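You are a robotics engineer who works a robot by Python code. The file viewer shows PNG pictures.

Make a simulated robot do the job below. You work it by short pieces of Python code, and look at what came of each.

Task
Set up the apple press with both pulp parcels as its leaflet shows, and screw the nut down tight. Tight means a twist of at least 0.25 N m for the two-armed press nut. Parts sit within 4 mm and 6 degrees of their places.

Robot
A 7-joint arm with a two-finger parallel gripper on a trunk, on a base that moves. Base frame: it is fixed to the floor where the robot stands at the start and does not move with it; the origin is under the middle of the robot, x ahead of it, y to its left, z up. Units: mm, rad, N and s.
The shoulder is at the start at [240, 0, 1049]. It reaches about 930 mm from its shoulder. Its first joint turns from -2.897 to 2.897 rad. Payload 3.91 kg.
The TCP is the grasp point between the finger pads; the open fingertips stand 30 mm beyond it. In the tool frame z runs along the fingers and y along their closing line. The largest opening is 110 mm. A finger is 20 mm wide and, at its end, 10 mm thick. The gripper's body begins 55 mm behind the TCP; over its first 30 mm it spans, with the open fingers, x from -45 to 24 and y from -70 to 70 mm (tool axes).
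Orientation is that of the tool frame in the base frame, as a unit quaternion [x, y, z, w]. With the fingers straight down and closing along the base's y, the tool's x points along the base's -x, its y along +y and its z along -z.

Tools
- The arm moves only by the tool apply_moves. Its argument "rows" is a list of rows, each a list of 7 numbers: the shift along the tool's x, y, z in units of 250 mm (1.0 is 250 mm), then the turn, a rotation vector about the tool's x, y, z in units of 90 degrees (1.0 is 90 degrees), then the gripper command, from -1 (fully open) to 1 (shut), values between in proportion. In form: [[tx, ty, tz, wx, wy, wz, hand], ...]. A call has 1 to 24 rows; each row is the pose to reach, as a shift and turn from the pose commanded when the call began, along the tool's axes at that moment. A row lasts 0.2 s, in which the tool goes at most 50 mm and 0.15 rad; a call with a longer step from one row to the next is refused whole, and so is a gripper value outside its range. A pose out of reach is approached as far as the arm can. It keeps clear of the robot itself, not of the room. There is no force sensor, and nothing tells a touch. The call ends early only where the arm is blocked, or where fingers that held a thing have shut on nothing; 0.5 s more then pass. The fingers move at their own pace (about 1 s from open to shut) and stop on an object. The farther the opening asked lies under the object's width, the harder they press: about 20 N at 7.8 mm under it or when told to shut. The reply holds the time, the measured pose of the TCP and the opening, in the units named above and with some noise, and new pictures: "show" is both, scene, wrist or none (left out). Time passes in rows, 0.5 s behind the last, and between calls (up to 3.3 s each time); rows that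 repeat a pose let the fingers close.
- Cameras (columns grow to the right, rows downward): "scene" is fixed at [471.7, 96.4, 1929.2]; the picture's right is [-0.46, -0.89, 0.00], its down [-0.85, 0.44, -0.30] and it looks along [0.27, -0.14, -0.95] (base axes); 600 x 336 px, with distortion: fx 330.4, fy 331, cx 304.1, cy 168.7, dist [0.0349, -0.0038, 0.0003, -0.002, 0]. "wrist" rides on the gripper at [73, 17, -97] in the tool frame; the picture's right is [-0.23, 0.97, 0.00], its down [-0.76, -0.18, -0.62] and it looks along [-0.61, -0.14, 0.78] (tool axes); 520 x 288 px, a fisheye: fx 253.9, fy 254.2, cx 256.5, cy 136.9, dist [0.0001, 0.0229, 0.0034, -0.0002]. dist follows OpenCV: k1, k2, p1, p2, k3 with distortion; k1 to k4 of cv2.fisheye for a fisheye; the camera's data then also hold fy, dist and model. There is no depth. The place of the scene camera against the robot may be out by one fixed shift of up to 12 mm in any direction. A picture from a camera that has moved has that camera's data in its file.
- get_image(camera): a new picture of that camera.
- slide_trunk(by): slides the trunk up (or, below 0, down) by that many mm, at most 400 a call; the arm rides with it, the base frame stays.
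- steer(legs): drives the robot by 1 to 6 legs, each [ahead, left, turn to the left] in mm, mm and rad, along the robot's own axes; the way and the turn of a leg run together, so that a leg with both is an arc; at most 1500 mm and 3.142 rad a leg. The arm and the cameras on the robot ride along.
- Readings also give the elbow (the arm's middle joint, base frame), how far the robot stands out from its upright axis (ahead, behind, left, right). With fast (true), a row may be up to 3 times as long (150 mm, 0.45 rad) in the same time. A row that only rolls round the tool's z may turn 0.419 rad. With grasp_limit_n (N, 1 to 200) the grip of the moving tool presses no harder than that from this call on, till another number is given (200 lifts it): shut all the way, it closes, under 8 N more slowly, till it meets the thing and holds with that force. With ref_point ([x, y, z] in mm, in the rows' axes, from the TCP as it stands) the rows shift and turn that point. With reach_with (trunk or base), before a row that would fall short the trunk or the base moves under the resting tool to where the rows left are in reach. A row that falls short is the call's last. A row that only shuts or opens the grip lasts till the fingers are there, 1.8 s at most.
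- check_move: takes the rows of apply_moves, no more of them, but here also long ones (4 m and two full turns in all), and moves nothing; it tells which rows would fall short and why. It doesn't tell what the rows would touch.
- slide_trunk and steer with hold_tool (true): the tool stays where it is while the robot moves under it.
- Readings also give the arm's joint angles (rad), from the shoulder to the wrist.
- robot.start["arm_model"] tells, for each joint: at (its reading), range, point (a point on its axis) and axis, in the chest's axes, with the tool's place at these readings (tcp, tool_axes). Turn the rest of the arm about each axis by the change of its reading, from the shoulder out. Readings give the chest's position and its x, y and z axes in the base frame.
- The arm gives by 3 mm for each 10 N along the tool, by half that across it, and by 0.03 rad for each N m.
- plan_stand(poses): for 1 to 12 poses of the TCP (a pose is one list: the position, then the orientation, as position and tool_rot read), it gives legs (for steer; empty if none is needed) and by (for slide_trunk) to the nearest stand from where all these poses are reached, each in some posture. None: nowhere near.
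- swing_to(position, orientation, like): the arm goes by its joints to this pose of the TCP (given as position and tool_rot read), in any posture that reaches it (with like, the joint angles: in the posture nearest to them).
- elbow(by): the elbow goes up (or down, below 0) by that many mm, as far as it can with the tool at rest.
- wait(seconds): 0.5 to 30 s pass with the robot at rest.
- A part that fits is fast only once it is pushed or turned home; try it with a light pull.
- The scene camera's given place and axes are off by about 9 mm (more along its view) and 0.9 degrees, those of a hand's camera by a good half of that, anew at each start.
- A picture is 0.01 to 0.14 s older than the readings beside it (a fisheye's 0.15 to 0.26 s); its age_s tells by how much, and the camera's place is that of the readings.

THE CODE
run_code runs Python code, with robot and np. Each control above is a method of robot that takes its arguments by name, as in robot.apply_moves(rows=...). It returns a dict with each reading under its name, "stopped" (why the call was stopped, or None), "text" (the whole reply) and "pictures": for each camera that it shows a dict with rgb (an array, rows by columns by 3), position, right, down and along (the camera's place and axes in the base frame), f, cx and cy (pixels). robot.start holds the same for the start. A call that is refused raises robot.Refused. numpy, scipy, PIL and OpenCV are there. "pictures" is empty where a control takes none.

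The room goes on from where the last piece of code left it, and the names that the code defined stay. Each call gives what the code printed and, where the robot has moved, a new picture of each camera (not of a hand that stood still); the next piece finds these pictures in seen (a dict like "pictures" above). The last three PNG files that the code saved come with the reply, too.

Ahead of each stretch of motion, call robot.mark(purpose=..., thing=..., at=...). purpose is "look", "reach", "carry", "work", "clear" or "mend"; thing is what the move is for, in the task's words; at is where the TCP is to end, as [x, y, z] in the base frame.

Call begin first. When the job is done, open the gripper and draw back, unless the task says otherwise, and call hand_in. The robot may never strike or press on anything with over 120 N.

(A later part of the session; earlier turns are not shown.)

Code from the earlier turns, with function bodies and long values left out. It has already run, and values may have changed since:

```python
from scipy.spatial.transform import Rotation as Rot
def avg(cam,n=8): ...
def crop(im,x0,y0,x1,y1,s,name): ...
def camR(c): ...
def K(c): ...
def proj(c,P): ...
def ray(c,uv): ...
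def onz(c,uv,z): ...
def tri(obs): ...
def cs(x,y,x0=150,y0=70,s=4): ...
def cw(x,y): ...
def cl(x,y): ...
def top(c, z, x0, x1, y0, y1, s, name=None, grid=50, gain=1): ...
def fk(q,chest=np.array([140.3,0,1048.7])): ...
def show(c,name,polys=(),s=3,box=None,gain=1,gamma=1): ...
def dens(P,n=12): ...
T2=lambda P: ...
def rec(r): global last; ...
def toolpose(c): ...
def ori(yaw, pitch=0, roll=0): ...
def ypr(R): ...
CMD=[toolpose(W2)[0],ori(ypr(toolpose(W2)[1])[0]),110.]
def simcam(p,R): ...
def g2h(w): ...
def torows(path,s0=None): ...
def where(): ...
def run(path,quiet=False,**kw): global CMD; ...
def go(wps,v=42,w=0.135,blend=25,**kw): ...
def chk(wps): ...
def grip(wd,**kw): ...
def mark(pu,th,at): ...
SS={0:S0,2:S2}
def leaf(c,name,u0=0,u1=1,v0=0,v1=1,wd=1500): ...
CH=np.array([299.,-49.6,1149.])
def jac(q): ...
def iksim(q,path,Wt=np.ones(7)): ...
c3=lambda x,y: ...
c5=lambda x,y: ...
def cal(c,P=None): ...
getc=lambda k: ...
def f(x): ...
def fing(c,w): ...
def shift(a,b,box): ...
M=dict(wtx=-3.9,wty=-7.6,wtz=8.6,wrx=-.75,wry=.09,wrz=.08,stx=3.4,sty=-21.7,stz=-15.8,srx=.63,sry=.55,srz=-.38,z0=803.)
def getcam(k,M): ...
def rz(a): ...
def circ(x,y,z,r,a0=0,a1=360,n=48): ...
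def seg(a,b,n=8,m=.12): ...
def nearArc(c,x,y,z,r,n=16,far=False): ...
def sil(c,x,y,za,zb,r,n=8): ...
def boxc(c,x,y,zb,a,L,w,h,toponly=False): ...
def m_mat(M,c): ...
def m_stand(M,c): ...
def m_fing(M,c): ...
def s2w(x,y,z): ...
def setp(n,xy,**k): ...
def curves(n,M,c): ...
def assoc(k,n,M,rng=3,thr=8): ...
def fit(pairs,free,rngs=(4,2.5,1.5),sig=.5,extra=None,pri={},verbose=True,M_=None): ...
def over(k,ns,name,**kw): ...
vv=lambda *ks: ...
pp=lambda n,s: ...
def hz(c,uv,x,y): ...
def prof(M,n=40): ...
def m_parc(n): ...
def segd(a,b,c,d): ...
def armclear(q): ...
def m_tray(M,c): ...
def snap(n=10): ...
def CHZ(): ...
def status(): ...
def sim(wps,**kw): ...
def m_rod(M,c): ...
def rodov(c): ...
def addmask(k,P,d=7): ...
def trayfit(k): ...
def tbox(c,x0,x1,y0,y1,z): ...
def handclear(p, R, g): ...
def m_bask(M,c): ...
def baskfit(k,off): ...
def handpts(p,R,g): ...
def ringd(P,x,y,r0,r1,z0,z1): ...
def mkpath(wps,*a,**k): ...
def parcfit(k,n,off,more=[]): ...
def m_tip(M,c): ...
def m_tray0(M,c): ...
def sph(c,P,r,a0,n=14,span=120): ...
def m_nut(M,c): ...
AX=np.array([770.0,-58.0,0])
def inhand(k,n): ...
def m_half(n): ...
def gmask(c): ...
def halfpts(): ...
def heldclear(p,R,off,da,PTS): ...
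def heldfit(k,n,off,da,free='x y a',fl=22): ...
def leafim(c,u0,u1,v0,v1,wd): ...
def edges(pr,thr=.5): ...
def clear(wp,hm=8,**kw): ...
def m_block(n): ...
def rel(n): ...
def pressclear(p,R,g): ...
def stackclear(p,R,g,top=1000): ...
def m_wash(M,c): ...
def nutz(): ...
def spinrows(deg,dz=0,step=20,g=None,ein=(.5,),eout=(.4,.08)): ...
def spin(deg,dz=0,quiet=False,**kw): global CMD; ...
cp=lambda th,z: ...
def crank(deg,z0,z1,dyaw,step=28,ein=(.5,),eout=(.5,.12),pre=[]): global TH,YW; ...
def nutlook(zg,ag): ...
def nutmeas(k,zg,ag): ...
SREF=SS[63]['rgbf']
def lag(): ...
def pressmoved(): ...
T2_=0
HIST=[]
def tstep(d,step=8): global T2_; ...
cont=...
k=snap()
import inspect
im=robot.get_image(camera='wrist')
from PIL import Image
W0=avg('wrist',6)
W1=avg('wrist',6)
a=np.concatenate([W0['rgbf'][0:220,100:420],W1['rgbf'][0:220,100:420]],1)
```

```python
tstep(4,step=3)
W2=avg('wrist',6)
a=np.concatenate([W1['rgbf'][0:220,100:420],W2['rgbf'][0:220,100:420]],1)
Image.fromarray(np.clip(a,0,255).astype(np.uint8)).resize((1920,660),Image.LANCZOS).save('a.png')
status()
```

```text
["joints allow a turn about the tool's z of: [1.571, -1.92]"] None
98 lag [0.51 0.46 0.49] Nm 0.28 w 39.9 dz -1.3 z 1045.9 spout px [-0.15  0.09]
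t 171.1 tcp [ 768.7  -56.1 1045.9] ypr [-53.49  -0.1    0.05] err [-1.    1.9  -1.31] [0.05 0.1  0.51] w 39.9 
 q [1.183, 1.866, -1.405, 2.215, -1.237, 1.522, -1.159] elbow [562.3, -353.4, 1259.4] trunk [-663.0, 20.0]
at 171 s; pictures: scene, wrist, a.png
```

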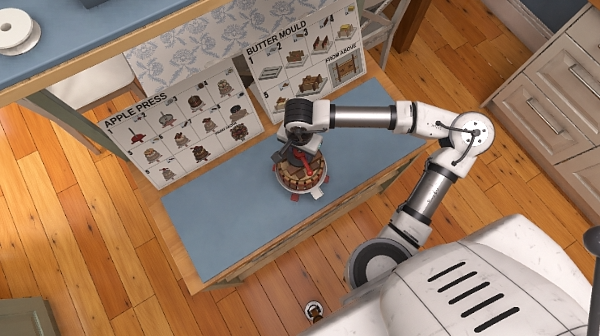

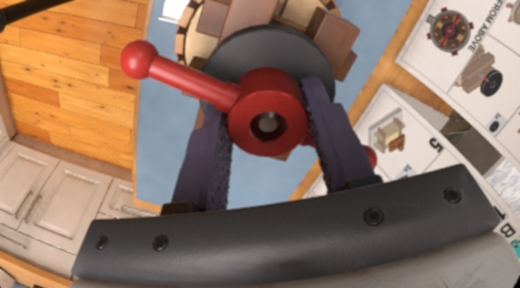

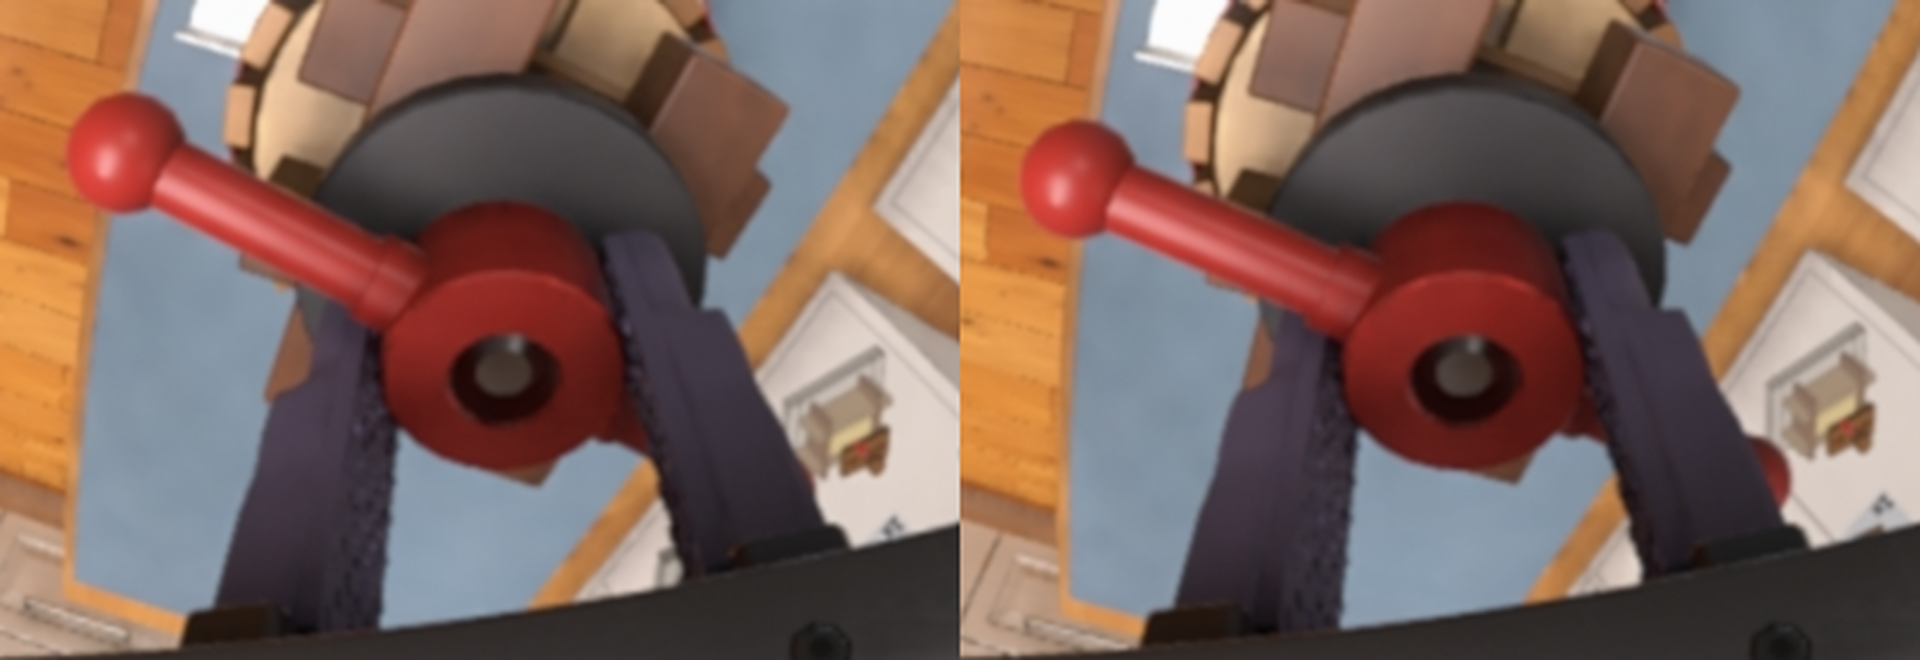

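```python
k=snap()
print({kk:round(v,1) for kk,v in M.items() if kk.startswith('n')})
setp('n',AX[:2],z=1012.9-M['z0'],a=0)
fit({k:['nh']},pp('n','a'),rngs=(10,6,4),verbose=False)
fit({k:['nh']},pp('n','x y z a'),rngs=(4,2,1.5),verbose=False)
print(M['n_x'],M['n_y'],M['n_z']+M['z0'],M['n_a'])
over(k,['nh','w','bB','bC','bA','bD'],'a.png',s=4,box=(80,0,440,230))
over('S%d'%k,['n','stand'],'b.png',s=10,box=(260,115,345,210))
```

```text
view 68 pose [ 769.66  -57.23 1047.01] [-53.51  -0.05   0.04] -cmd [-0.04  0.77 -0.2 ]
{'n_x': 769.8, 'n_y': -57.3, 'n_a': -70.7, 'n_h': 27.1, 'n_R': 19.5, 'n_r': 8.6, 'n_L': 70.2, 'n_b': 9.2, 'n_ah': 16.7, 'n_z': 201.9}
769.9910818353011 -57.1129563498702 1013.2532134418543 0.9516926222065408
at 171 s; pictures: a.png, b.png
```

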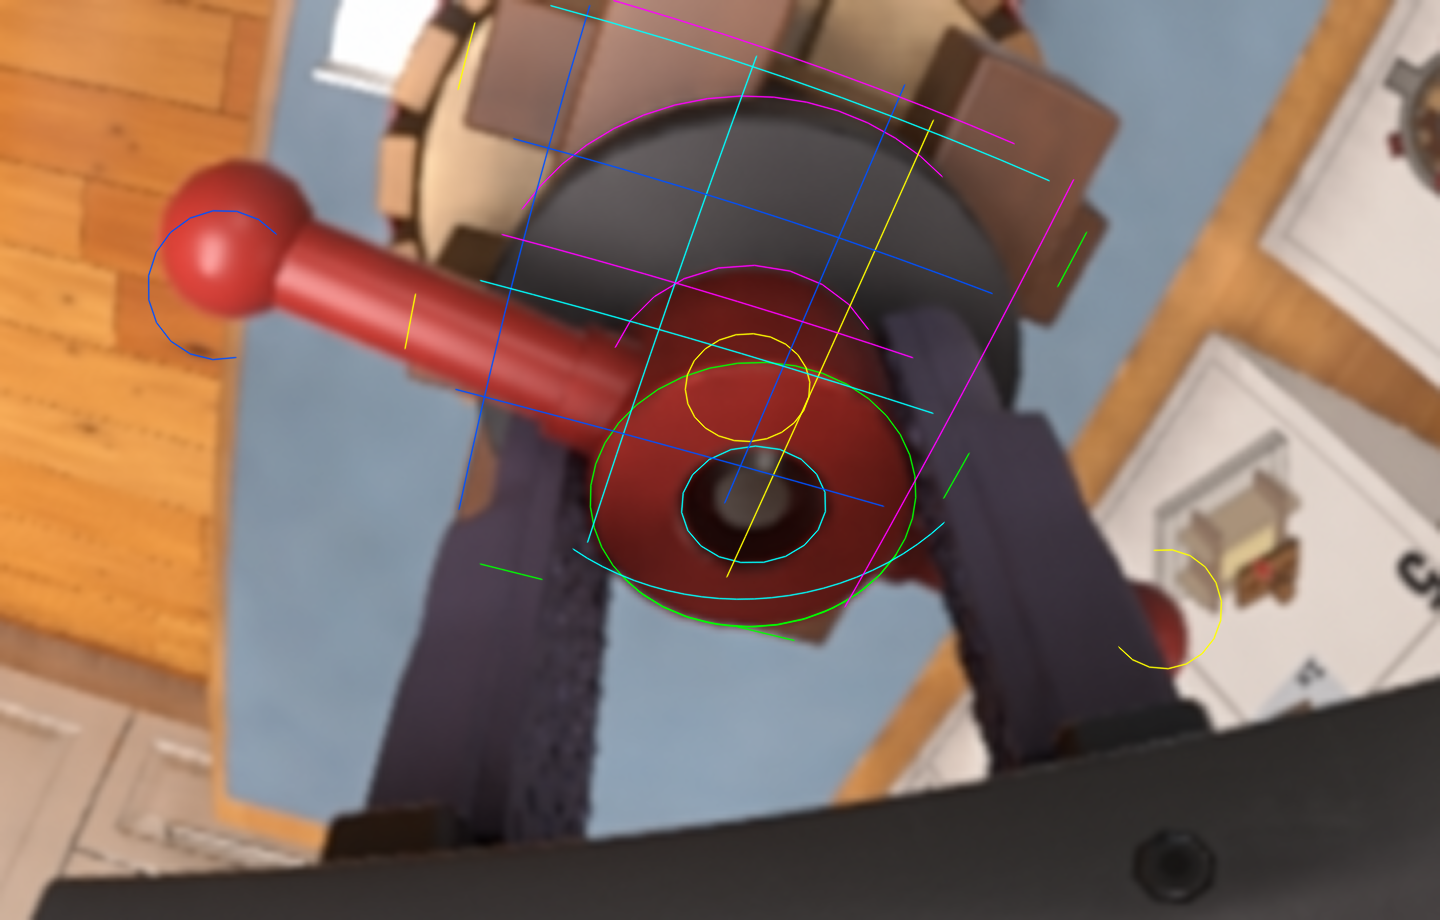

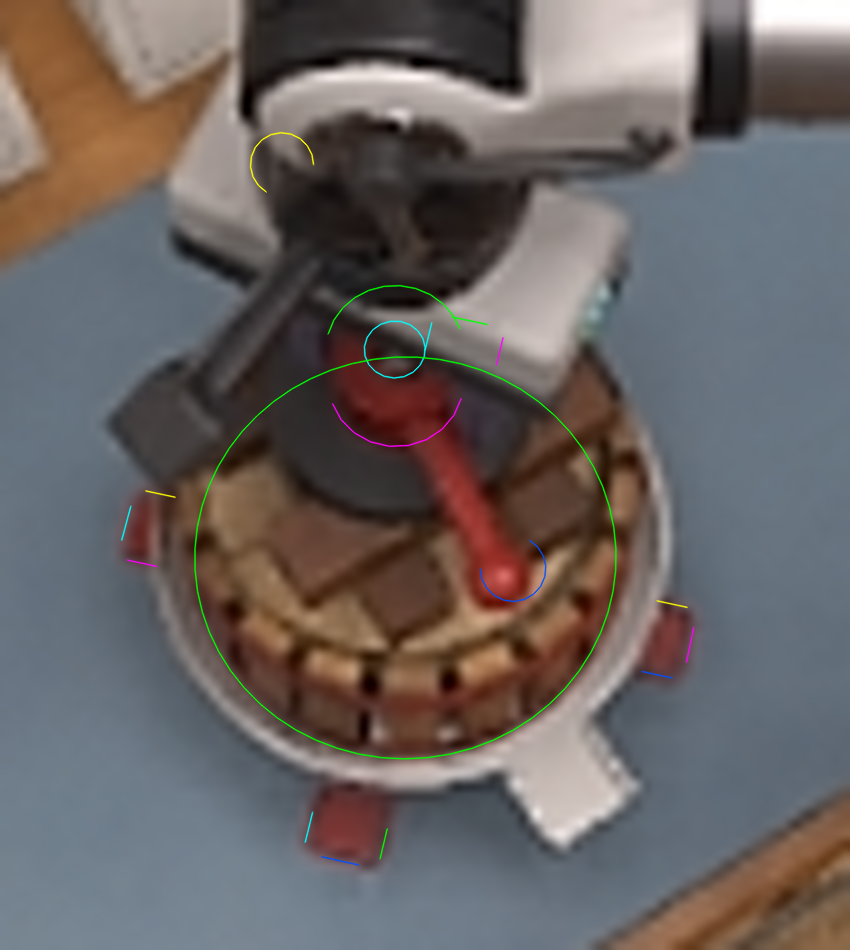

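```python
M['n_a']=-4.5
fit({k:['nh']},pp('n','x y z a'),rngs=(4,2,1.5),verbose=False)
print(M['n_x'],M['n_y'],M['n_z']+M['z0'],M['n_a'])
for n in ['bA','bB','bC','bD','w']:
    print(n,{kk:round(v,1) for kk,v in M.items() if kk.startswith(n+'_')})
over(k,['bB','bC'],'a.png',s=4,box=(80,0,440,230))
over('S%d'%k,['bB','bC'],'b.png',s=10,box=(260,115,345,210))
over('S%d'%k,['bA','bD'],'c.png',s=10,box=(260,115,345,210))
```

```text
770.193916901262 -57.43138436314468 1012.7932559254099 -4.737624305812273
bA {'bA_x': 767.9, 'bA_y': -32.0, 'bA_a': 4.8, 'bA_z': 141.1}
bB {'bB_x': 745.6, 'bB_y': -60.1, 'bB_a': 95.0, 'bB_z': 165.6}
bC {'bC_x': 794.6, 'bC_y': -55.8, 'bC_a': -85.2, 'bC_z': 165.5}
bD {'bD_x': 772.6, 'bD_y': -81.7, 'bD_a': 5.0, 'bD_z': 141.1}
w {'w_x': 770.4, 'w_y': -57.3, 'w_R': 39.8, 'w_r': 8.9, 'w_h': 10.8, 'w_z': 189.9, 'w_a': -85.0}
at 171 s; pictures: a.png, b.png, c.png
```

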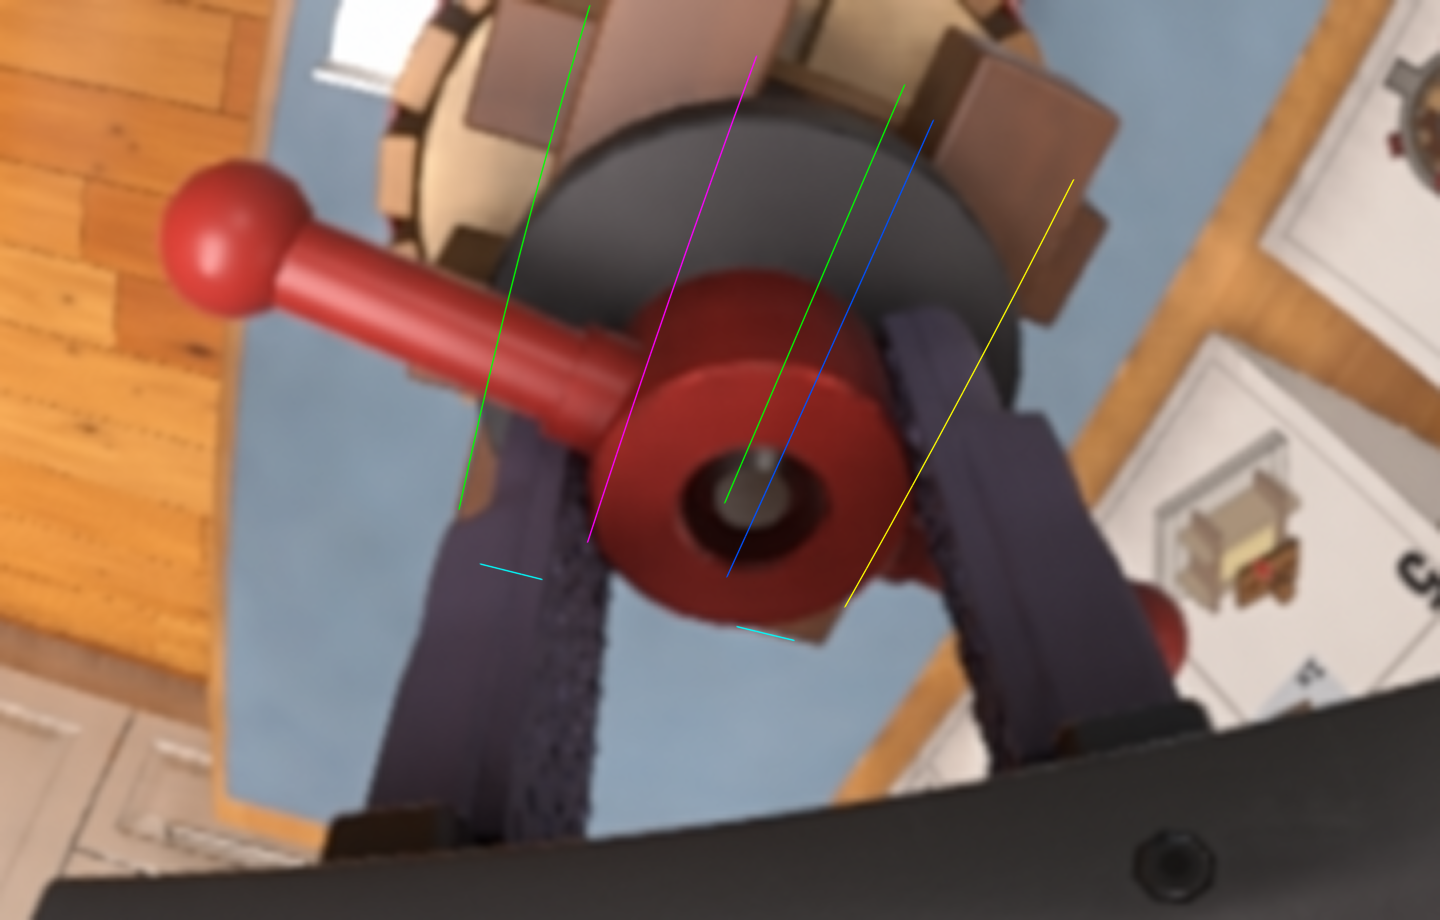

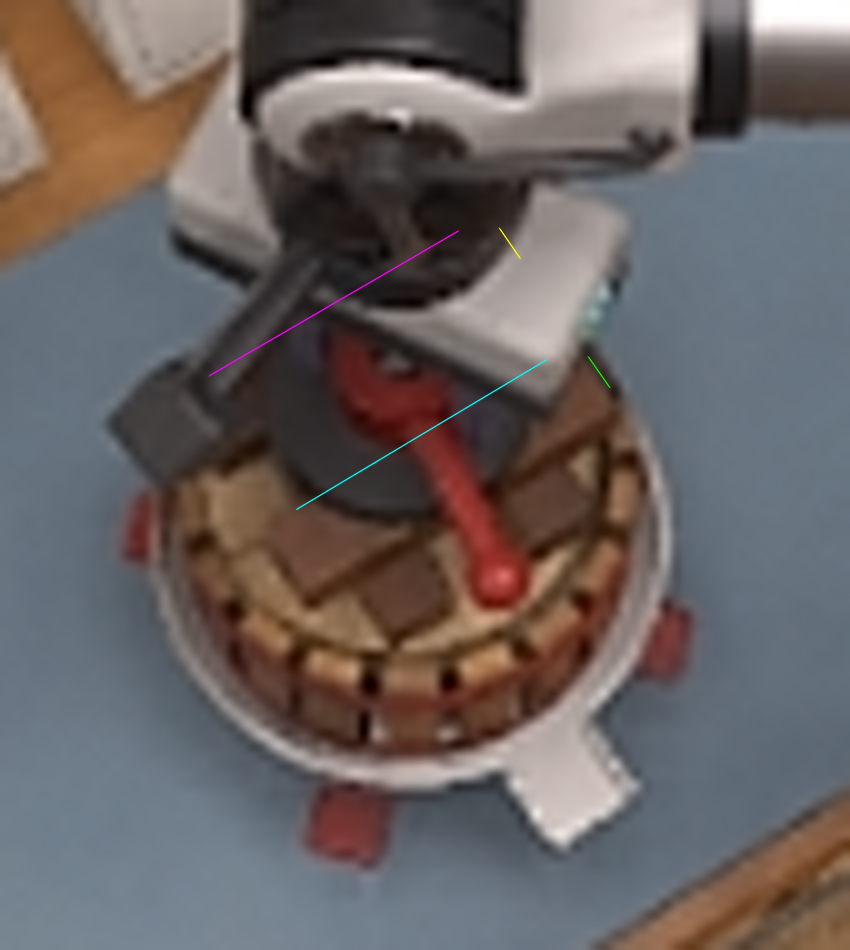

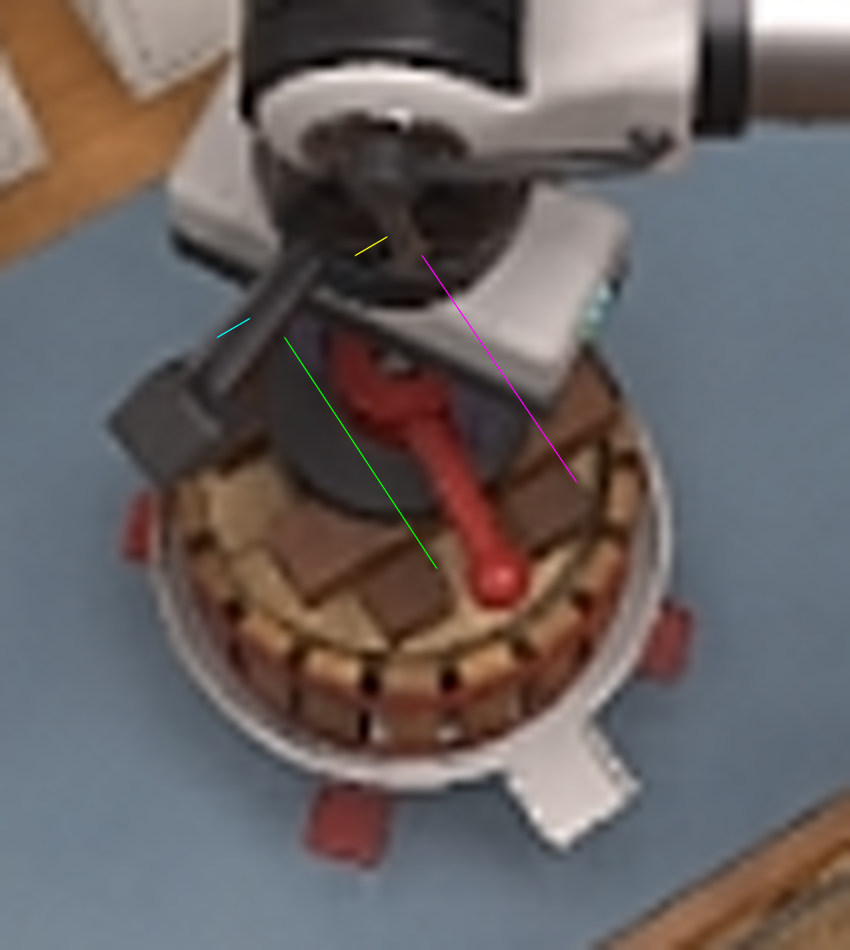

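```python
mark('work','press nut',CMD[0])
a0=M['n_a']
tstep(4,step=3)
k=snap()
M['n_a']=a0-1.5
fit({k:['nh']},pp('n','x y z a'),rngs=(5,3,2,1.5),verbose=False)
print(M['n_x'],M['n_y'],M['n_z']+M['z0'],M['n_a'])
status()
over(k,['nh','bB','bC'],'a.png',s=4,box=(80,0,440,230))
```

```text
["joints allow a turn about the tool's z of: [1.571, -1.92]"] None
102 lag [0.51 0.34 0.26] Nm 0.22 w 39.4 dz -1.2 z 1046.0 spout px [-0.17  0.09]
view 69 pose [ 769.42  -57.18 1046.96] [-57.63  -0.1    0.  ] -cmd [-0.28  0.82 -0.21]
769.9726684880374 -57.65735225225532 1012.4045562453068 -4.7494861661551475
t 171.9 tcp [ 768.7  -56.  1046. ] ypr [-57.49  -0.1    0.06] err [-1.    2.   -1.17] [0.06 0.1  0.51] w 39.4 
 q [1.185, 1.874, -1.41, 2.215, -1.232, 1.513, -1.089] elbow [561.6, -351.1, 1264.3] trunk [-663.0, 20.0]
at 172 s; pictures: scene, wrist, a.png
```

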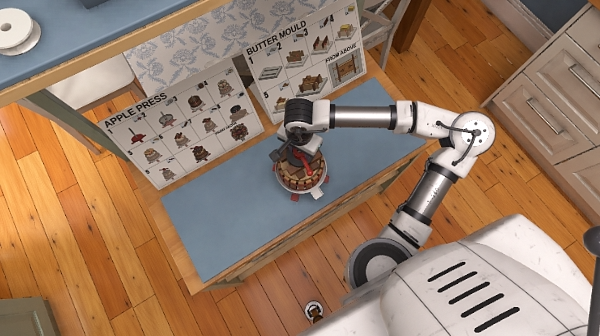

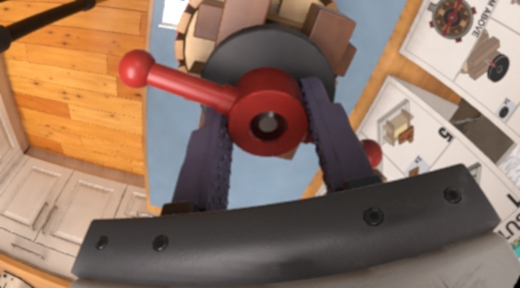

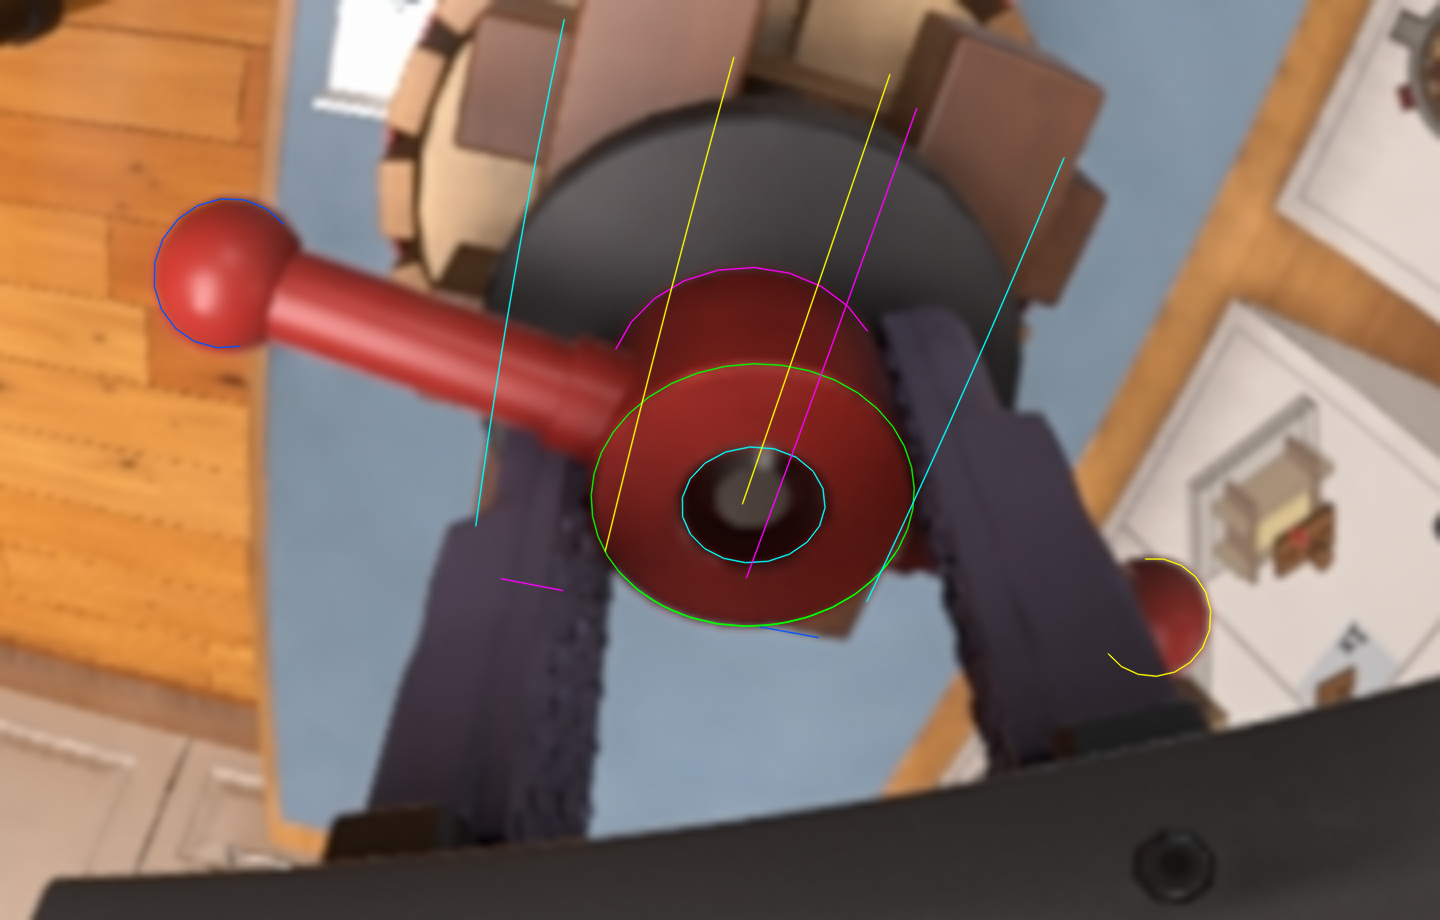

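```python
def tmeas(d):
    global k
    a0=M['n_a']
    tstep(d,step=3)
    k=snap()
    M['n_a']=a0-d/3
    fit({k:['nh']},pp('n','x y z a'),rngs=(6,4,2,1.5),verbose=False)
    print('nut',round(M['n_x'],1),round(M['n_y'],1),round(M['n_z']+M['z0'],1),round(M['n_a'],2))
    status()
    over(k,['nh','bB','bC'],'a.png',s=4,box=(80,0,440,230))
mark('work','press nut',CMD[0])
tmeas(5)
```

```text
["joints allow a turn about the tool's z of: [1.571, -2.094]"] None
107 lag [0.74 0.73 0.59] Nm 0.4 w 38.8 dz -1.0 z 1046.1 spout px [-0.15  0.1 ]
view 70 pose [ 769.28  -57.53 1046.8 ] [-62.31   0.02  -0.01] -cmd [-0.42  0.47 -0.32]
nut 769.6 -58.0 1012.1 -4.3
t 172.7 tcp [ 768.8  -56.1 1046.1] ypr [-62.26  -0.    -0.  ] err [-0.9   1.9  -1.01] [0.   0.   0.74] w 38.8 
 q [1.187, 1.887, -1.414, 2.215, -1.227, 1.503, -1.011] elbow [561.1, -351.6, 1263.7] trunk [-663.0, 20.0]
at 173 s; pictures: scene, wrist, a.png
```

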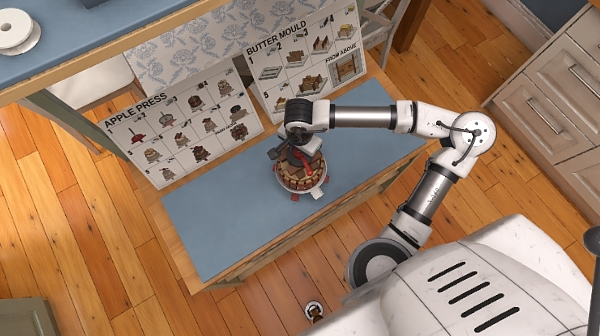

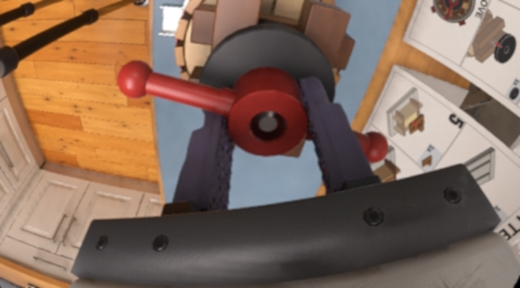

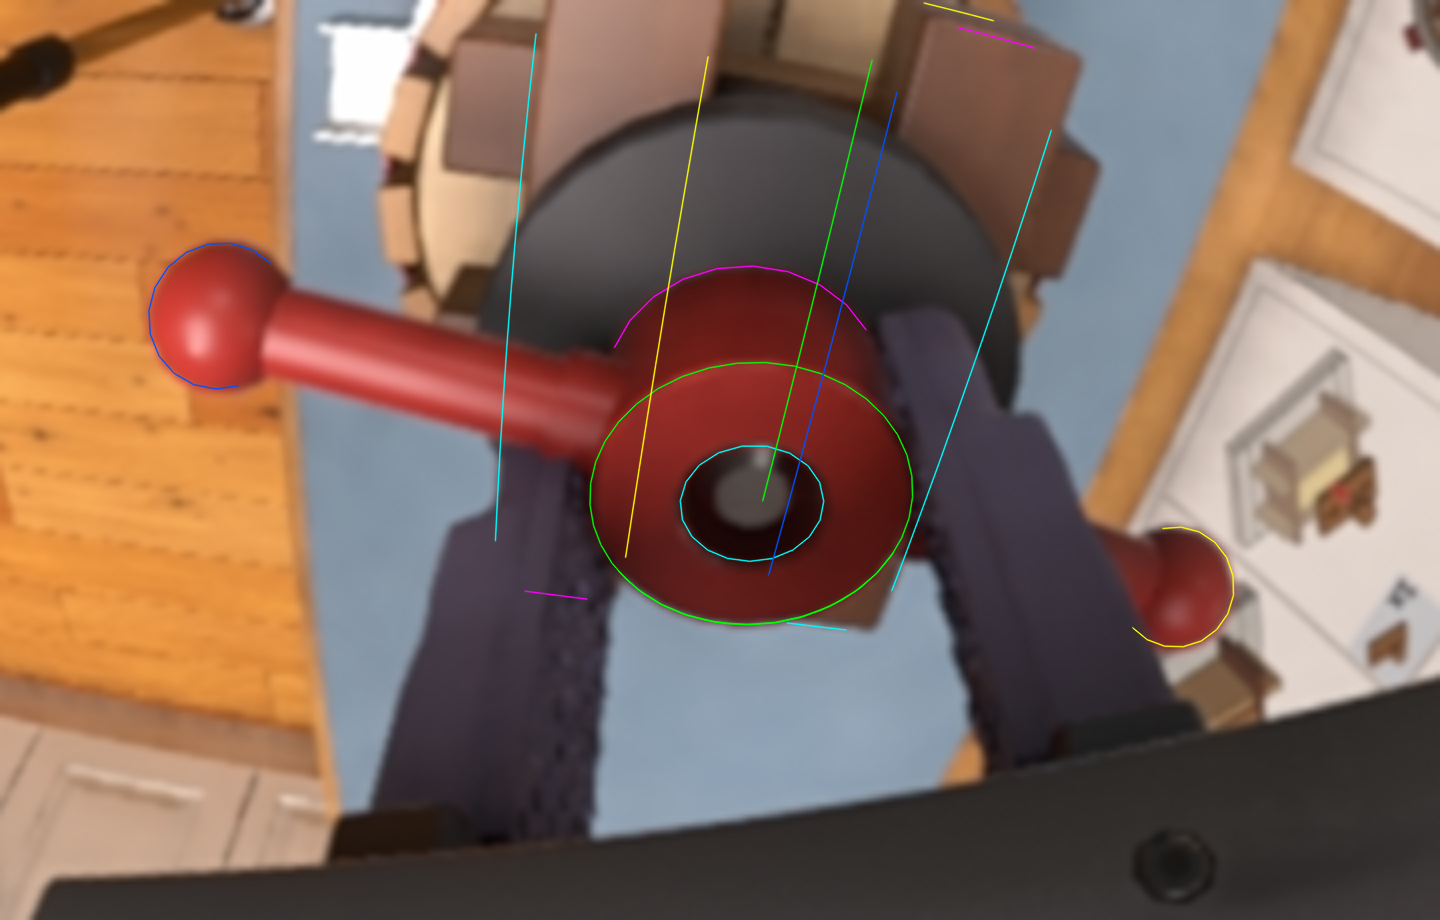

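```python
mark('work','press nut',CMD[0])
tmeas(2)
```

```text
["joints allow a turn about the tool's z of: [1.396, -2.094]"] None
109 lag [0.73 0.72 0.62] Nm 0.4 w 38.5 dz -1.0 z 1046.1 spout px [-0.18  0.1 ]
view 71 pose [ 769.58  -57.24 1047.16] [-64.31   0.02  -0.04] -cmd [-0.12  0.76  0.08]
nut 769.9 -57.7 1012.4 -4.57
t 173.5 tcp [ 768.8  -56.2 1046.1] ypr [-64.27  -0.    -0.  ] err [-0.9   1.8  -0.99] [0.   0.   0.73] w 38.5 
 q [1.187, 1.89, -1.415, 2.215, -1.225, 1.499, -0.977] elbow [560.2, -349.8, 1267.3] trunk [-663.0, 20.0]
at 173 s; pictures: scene, wrist, a.png
```

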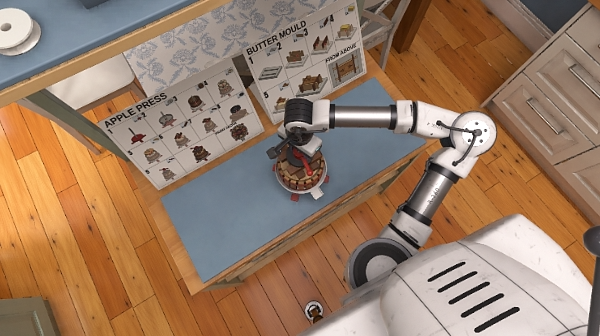

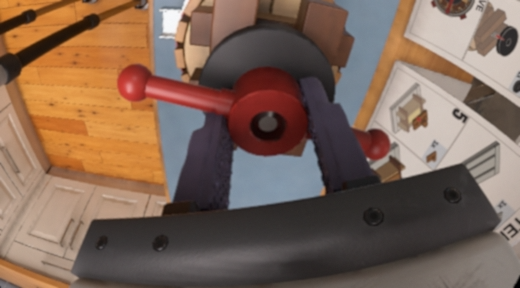

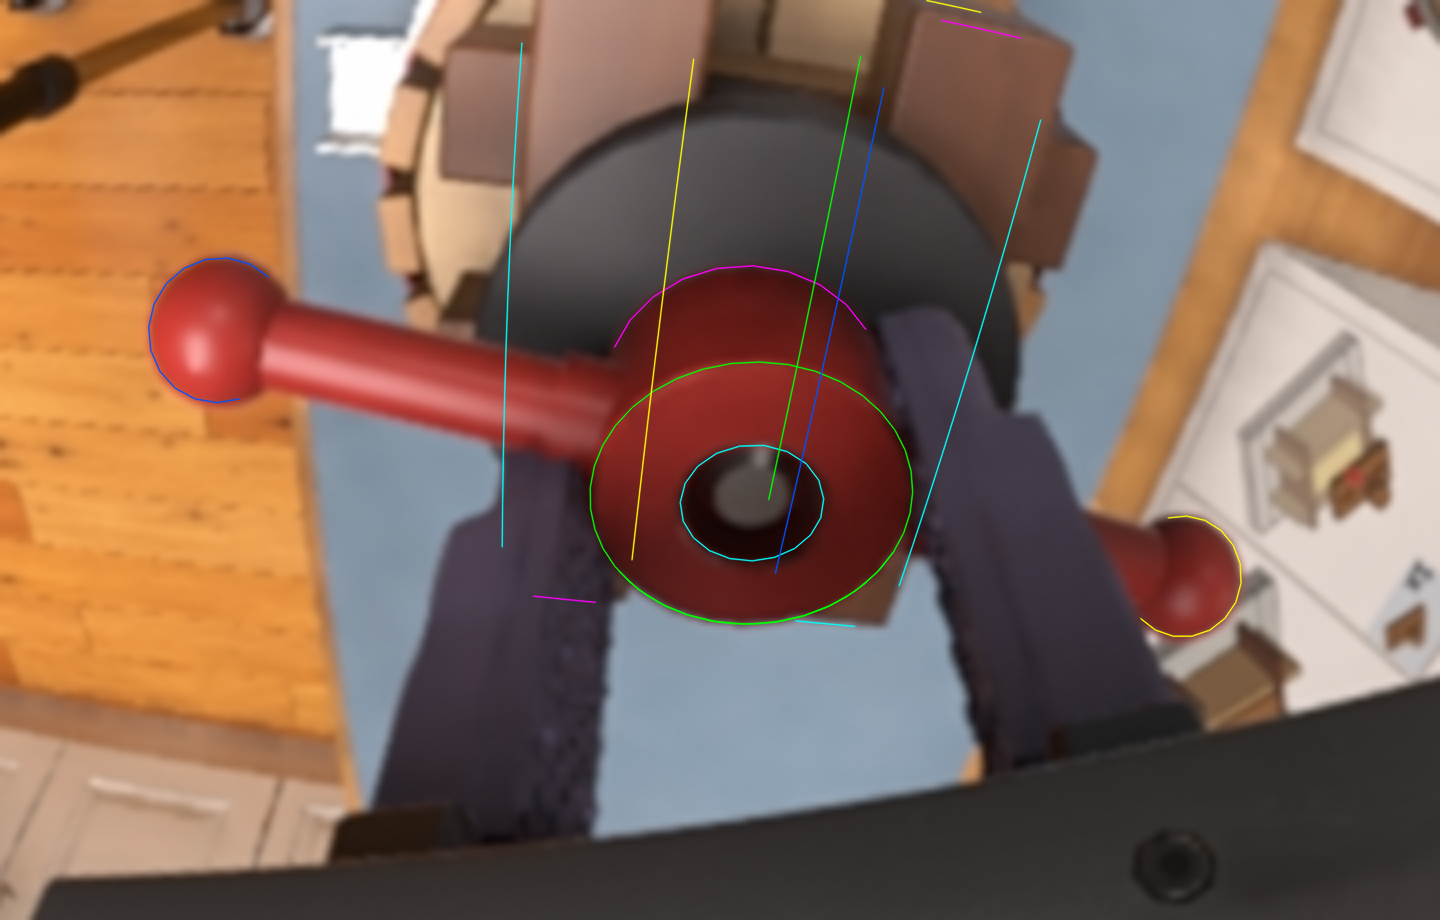

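```python
mark('work','press nut',CMD[0])
tmeas(3)
```

```text
["joints allow a turn about the tool's z of: [1.396, -2.094]"] None
112 lag [1.51 1.57 1.53] Nm 0.89 w 38.1 dz -1.0 z 1046.1 spout px [-0.14  0.06]
view 72 pose [ 769.88  -57.44 1046.96] [-66.46   0.    -0.02] -cmd [ 0.18  0.56 -0.09]
nut 770.2 -57.8 1012.2 -5.18
t 174.1 tcp [ 768.8  -56.2 1046.1] ypr [-66.49  -0.    -0.  ] err [-0.9   1.8  -0.96] [0.   0.   1.51] w 38.1 
 q [1.187, 1.895, -1.419, 2.215, -1.222, 1.494, -0.942] elbow [559.9, -351.4, 1267.8] trunk [-663.0, 20.0]
at 174 s; pictures: scene, wrist, a.png
```

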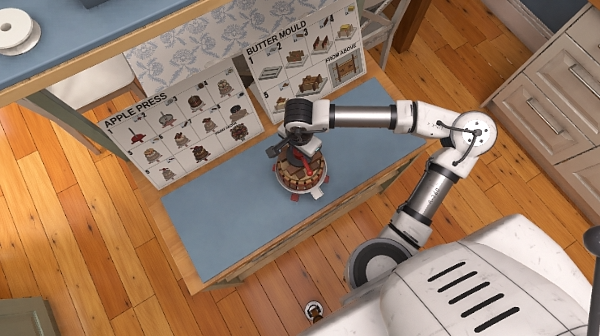

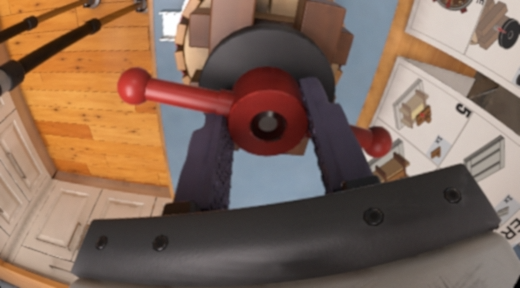

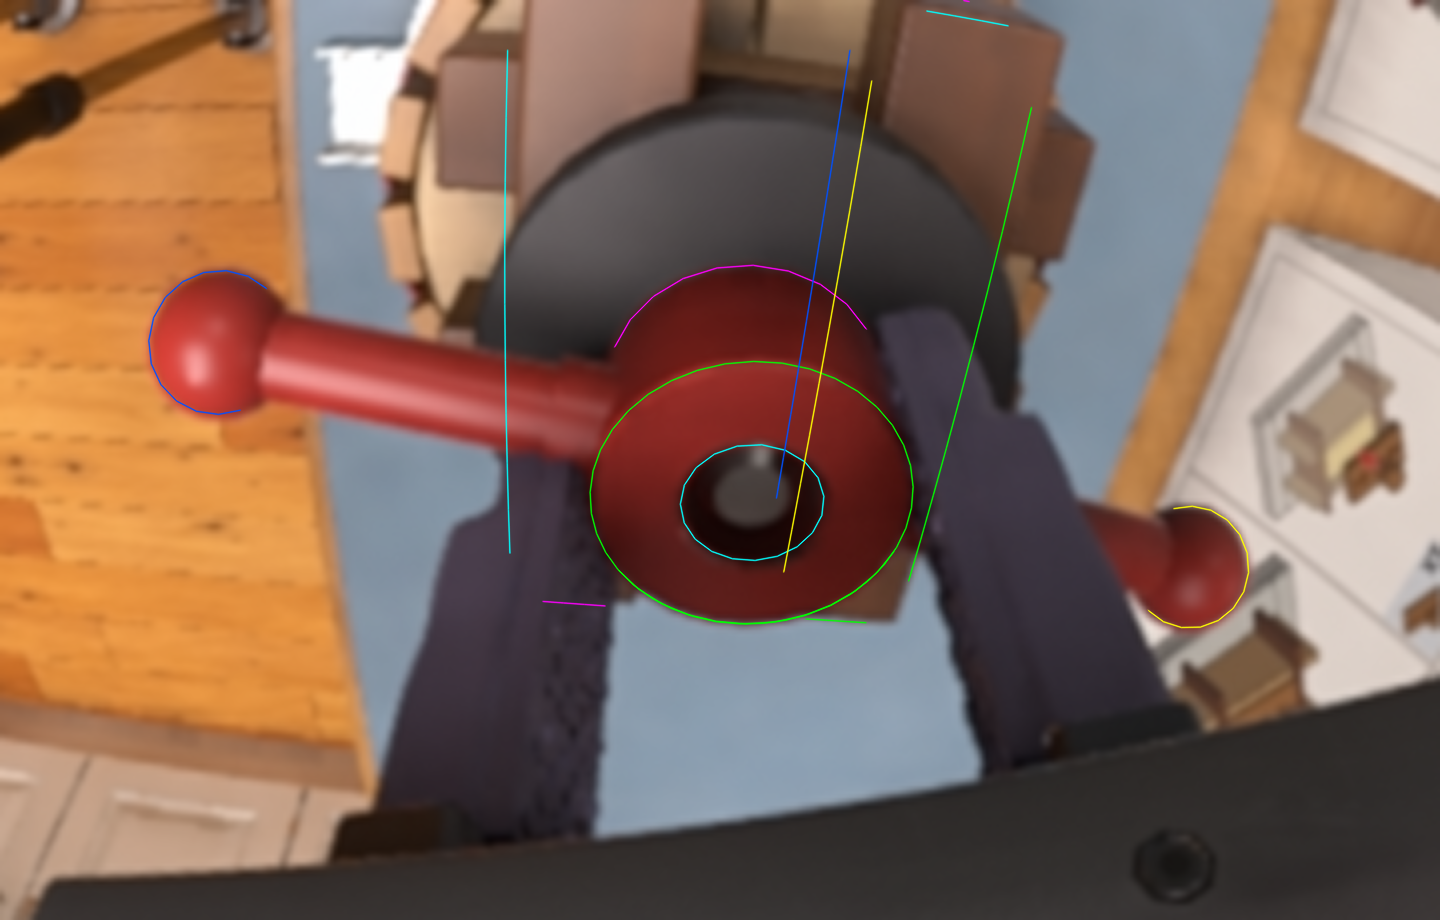

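```python
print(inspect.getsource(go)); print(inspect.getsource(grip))
p0=CMD[0].copy();p1=p0+[0,0,75]
mark('clear','press nut',p1)
grip(60)
print('lag after release',lag(),last['gripper_width'])
assert last['gripper_width']>55
go([(p1,None,80)])
k=snap()
fit({k:['nh']},pp('n','x y z a'),rngs=(5,3,2,1.5),verbose=False)
print('nut',round(M['n_x'],1),round(M['n_y'],1),round(M['n_z']+M['z0'],1),round(M['n_a'],2))
over(k,['nh','bB','bC','w'],'a.png',s=4,box=(80,0,440,230))
```

```text
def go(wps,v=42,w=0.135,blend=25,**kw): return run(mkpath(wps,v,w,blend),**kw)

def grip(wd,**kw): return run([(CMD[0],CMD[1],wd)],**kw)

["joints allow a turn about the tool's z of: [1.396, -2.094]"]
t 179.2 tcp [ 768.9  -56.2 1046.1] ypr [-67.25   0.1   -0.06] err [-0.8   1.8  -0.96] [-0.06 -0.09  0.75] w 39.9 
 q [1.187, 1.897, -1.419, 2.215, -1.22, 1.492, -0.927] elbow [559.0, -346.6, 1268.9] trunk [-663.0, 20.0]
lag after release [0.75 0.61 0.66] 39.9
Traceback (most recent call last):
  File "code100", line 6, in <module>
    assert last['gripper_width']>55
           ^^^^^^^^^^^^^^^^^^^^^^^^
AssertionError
at 180 s; pictures: scene, wrist
```

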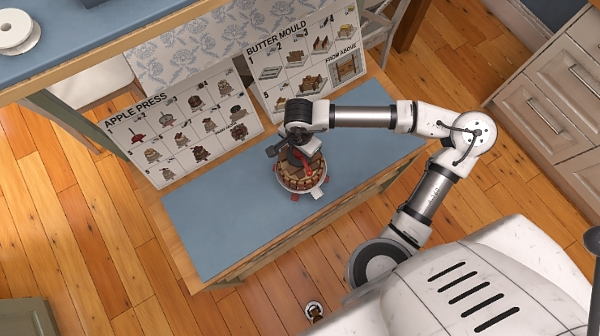

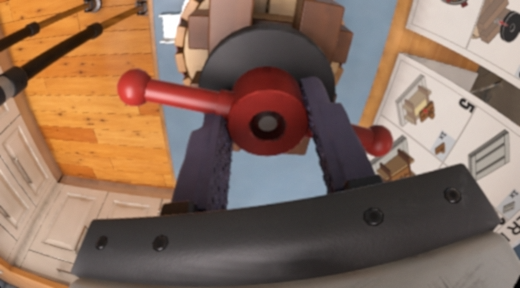

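```python
mark('clear','press nut',CMD[0])
print(CMD[2])
spin(-4,step=3,eout=(.5,))
print('lag',lag(),last['gripper_width'],pressmoved())
k=snap()
fit({k:['nh']},pp('n','x y z a'),rngs=(5,3,2,1.5),verbose=False)
print('nut',round(M['n_x'],1),round(M['n_y'],1),round(M['n_z']+M['z0'],1),round(M['n_a'],2))
over(k,['nh','bB','bC'],'a.png',s=4,box=(80,0,440,230))
```

```text
60
["joints allow a turn about the tool's z of: [1.571, -2.094]"] None
t 181.1 tcp [ 768.9  -56.  1046. ] ypr [-63.85   0.16   0.04] err [-0.8   2.   -1.06] [-0.16 -0.04  0.15] w 40.0 
 q [1.183, 1.89, -1.417, 2.215, -1.225, 1.501, -0.981] elbow [560.3, -352.8, 1265.0] trunk [-663.0, 20.0]
lag [ 0.15 -0.03  0.04] 40.0 [-0.17  0.09]
view 73 pose [ 769.66  -56.92 1046.97] [-63.95   0.13   0.08] -cmd [-0.04  1.08 -0.09]
nut 769.8 -57.6 1012.2 -5.27
at 186 s; pictures: scene, wrist, a.png
```

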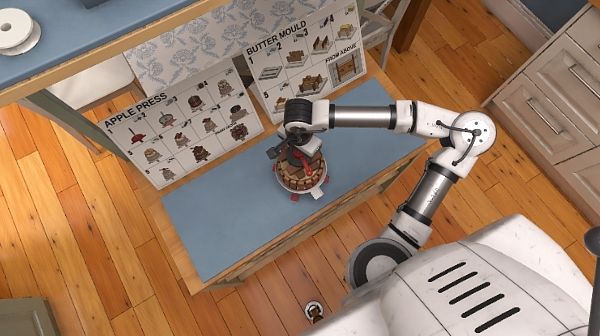

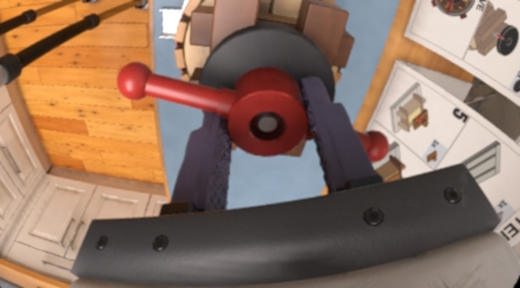

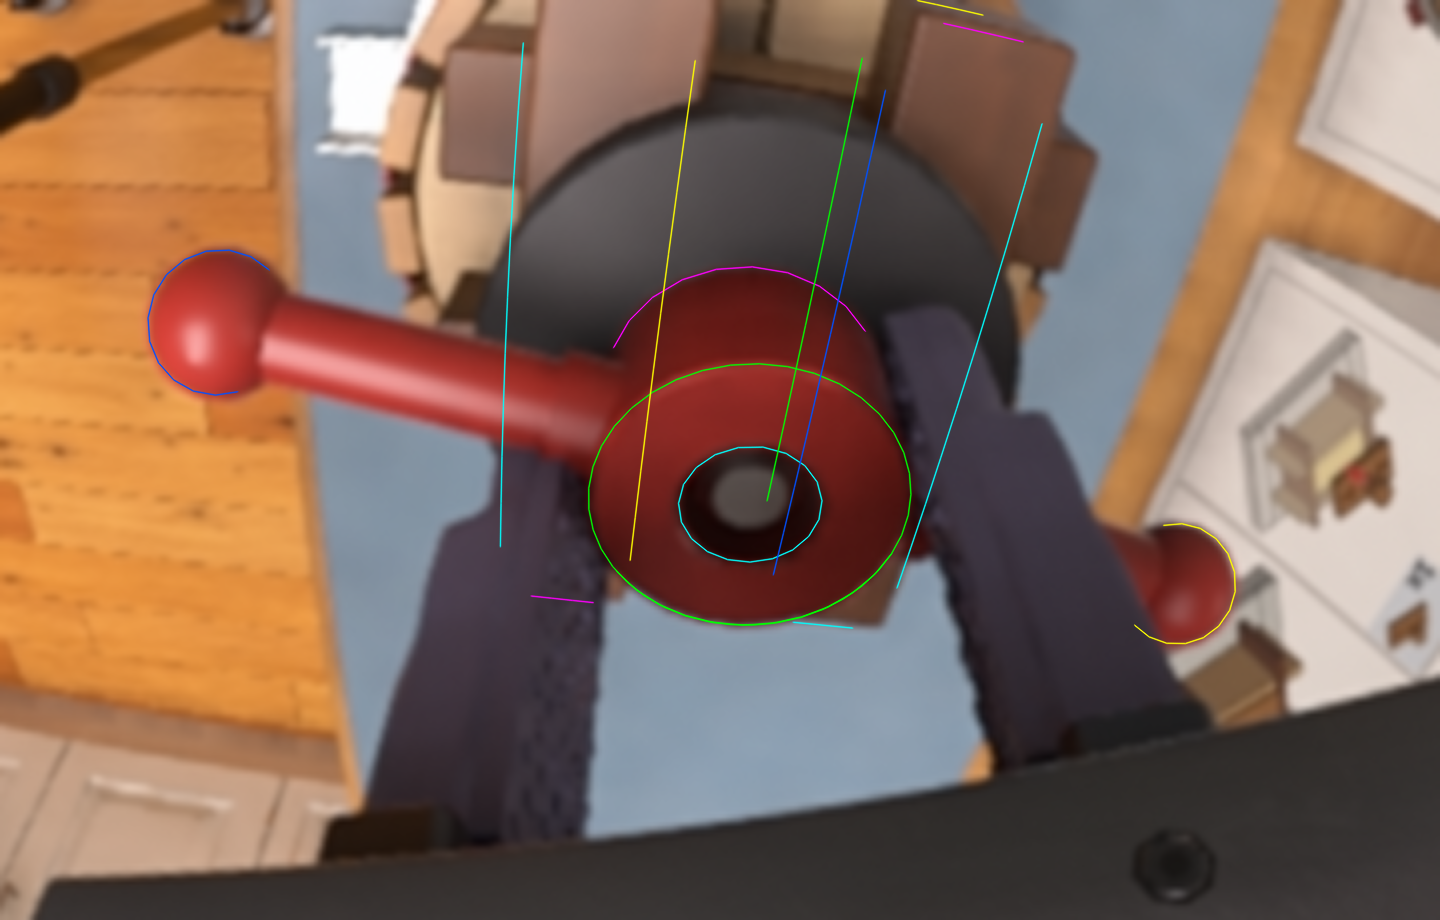

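```python
print(last['text'])
c=avg('wrist',6)
A=np.array(c['all'] if not isinstance(c['all'][0],dict) else [x['rgb'] for x in c['all']]).astype(float);print(A.shape)
sd=A.std(0).mean(-1)
a=c['rgbf'][40:230,150:400]
Image.fromarray(np.clip((a/255)**0.6*255,0,255).astype(np.uint8)).resize((1500,1140),Image.LANCZOS).save('a.png')
Image.fromarray(np.clip(sd*20,0,255).astype(np.uint8)).resize((1040,576)).save('b.png')
s=avg('scene',4)['rgbf'][115:210,260:345]
Image.fromarray(np.clip((s/255)**0.7*255,0,255).astype(np.uint8)).resize((850,950),Image.LANCZOS).save('c.png')
```

```text
clock: 181.1
position: [768.9, -56.0, 1046.0]
tool_rot: [0.529, 0.849, -0.001, 0.001]
gripper_width: 40.0
joint angles: [1.183, 1.89, -1.417, 2.215, -1.225, 1.501, -0.981]
elbow: [560.3, -352.8, 1265.0]
joints allow a turn about the tool's z of: [1.571, -2.094]
trunk travel left (down, up): [-663.0, 20.0]
robot x, y, heading: [160.3, -49.5, 0.001]
stands out: [671.0, 340.0, 340.0, 374.0]
chest position: [299.1, -49.3, 1147.4]
chest axes: [[1.0, 0.0007, 0.0003], [-0.0007, 1.0, 0.0002], [-0.0003, -0.0002, 1.0]]
(6, 288, 520, 3)
at 192 s; pictures: a.png, b.png, c.png
```

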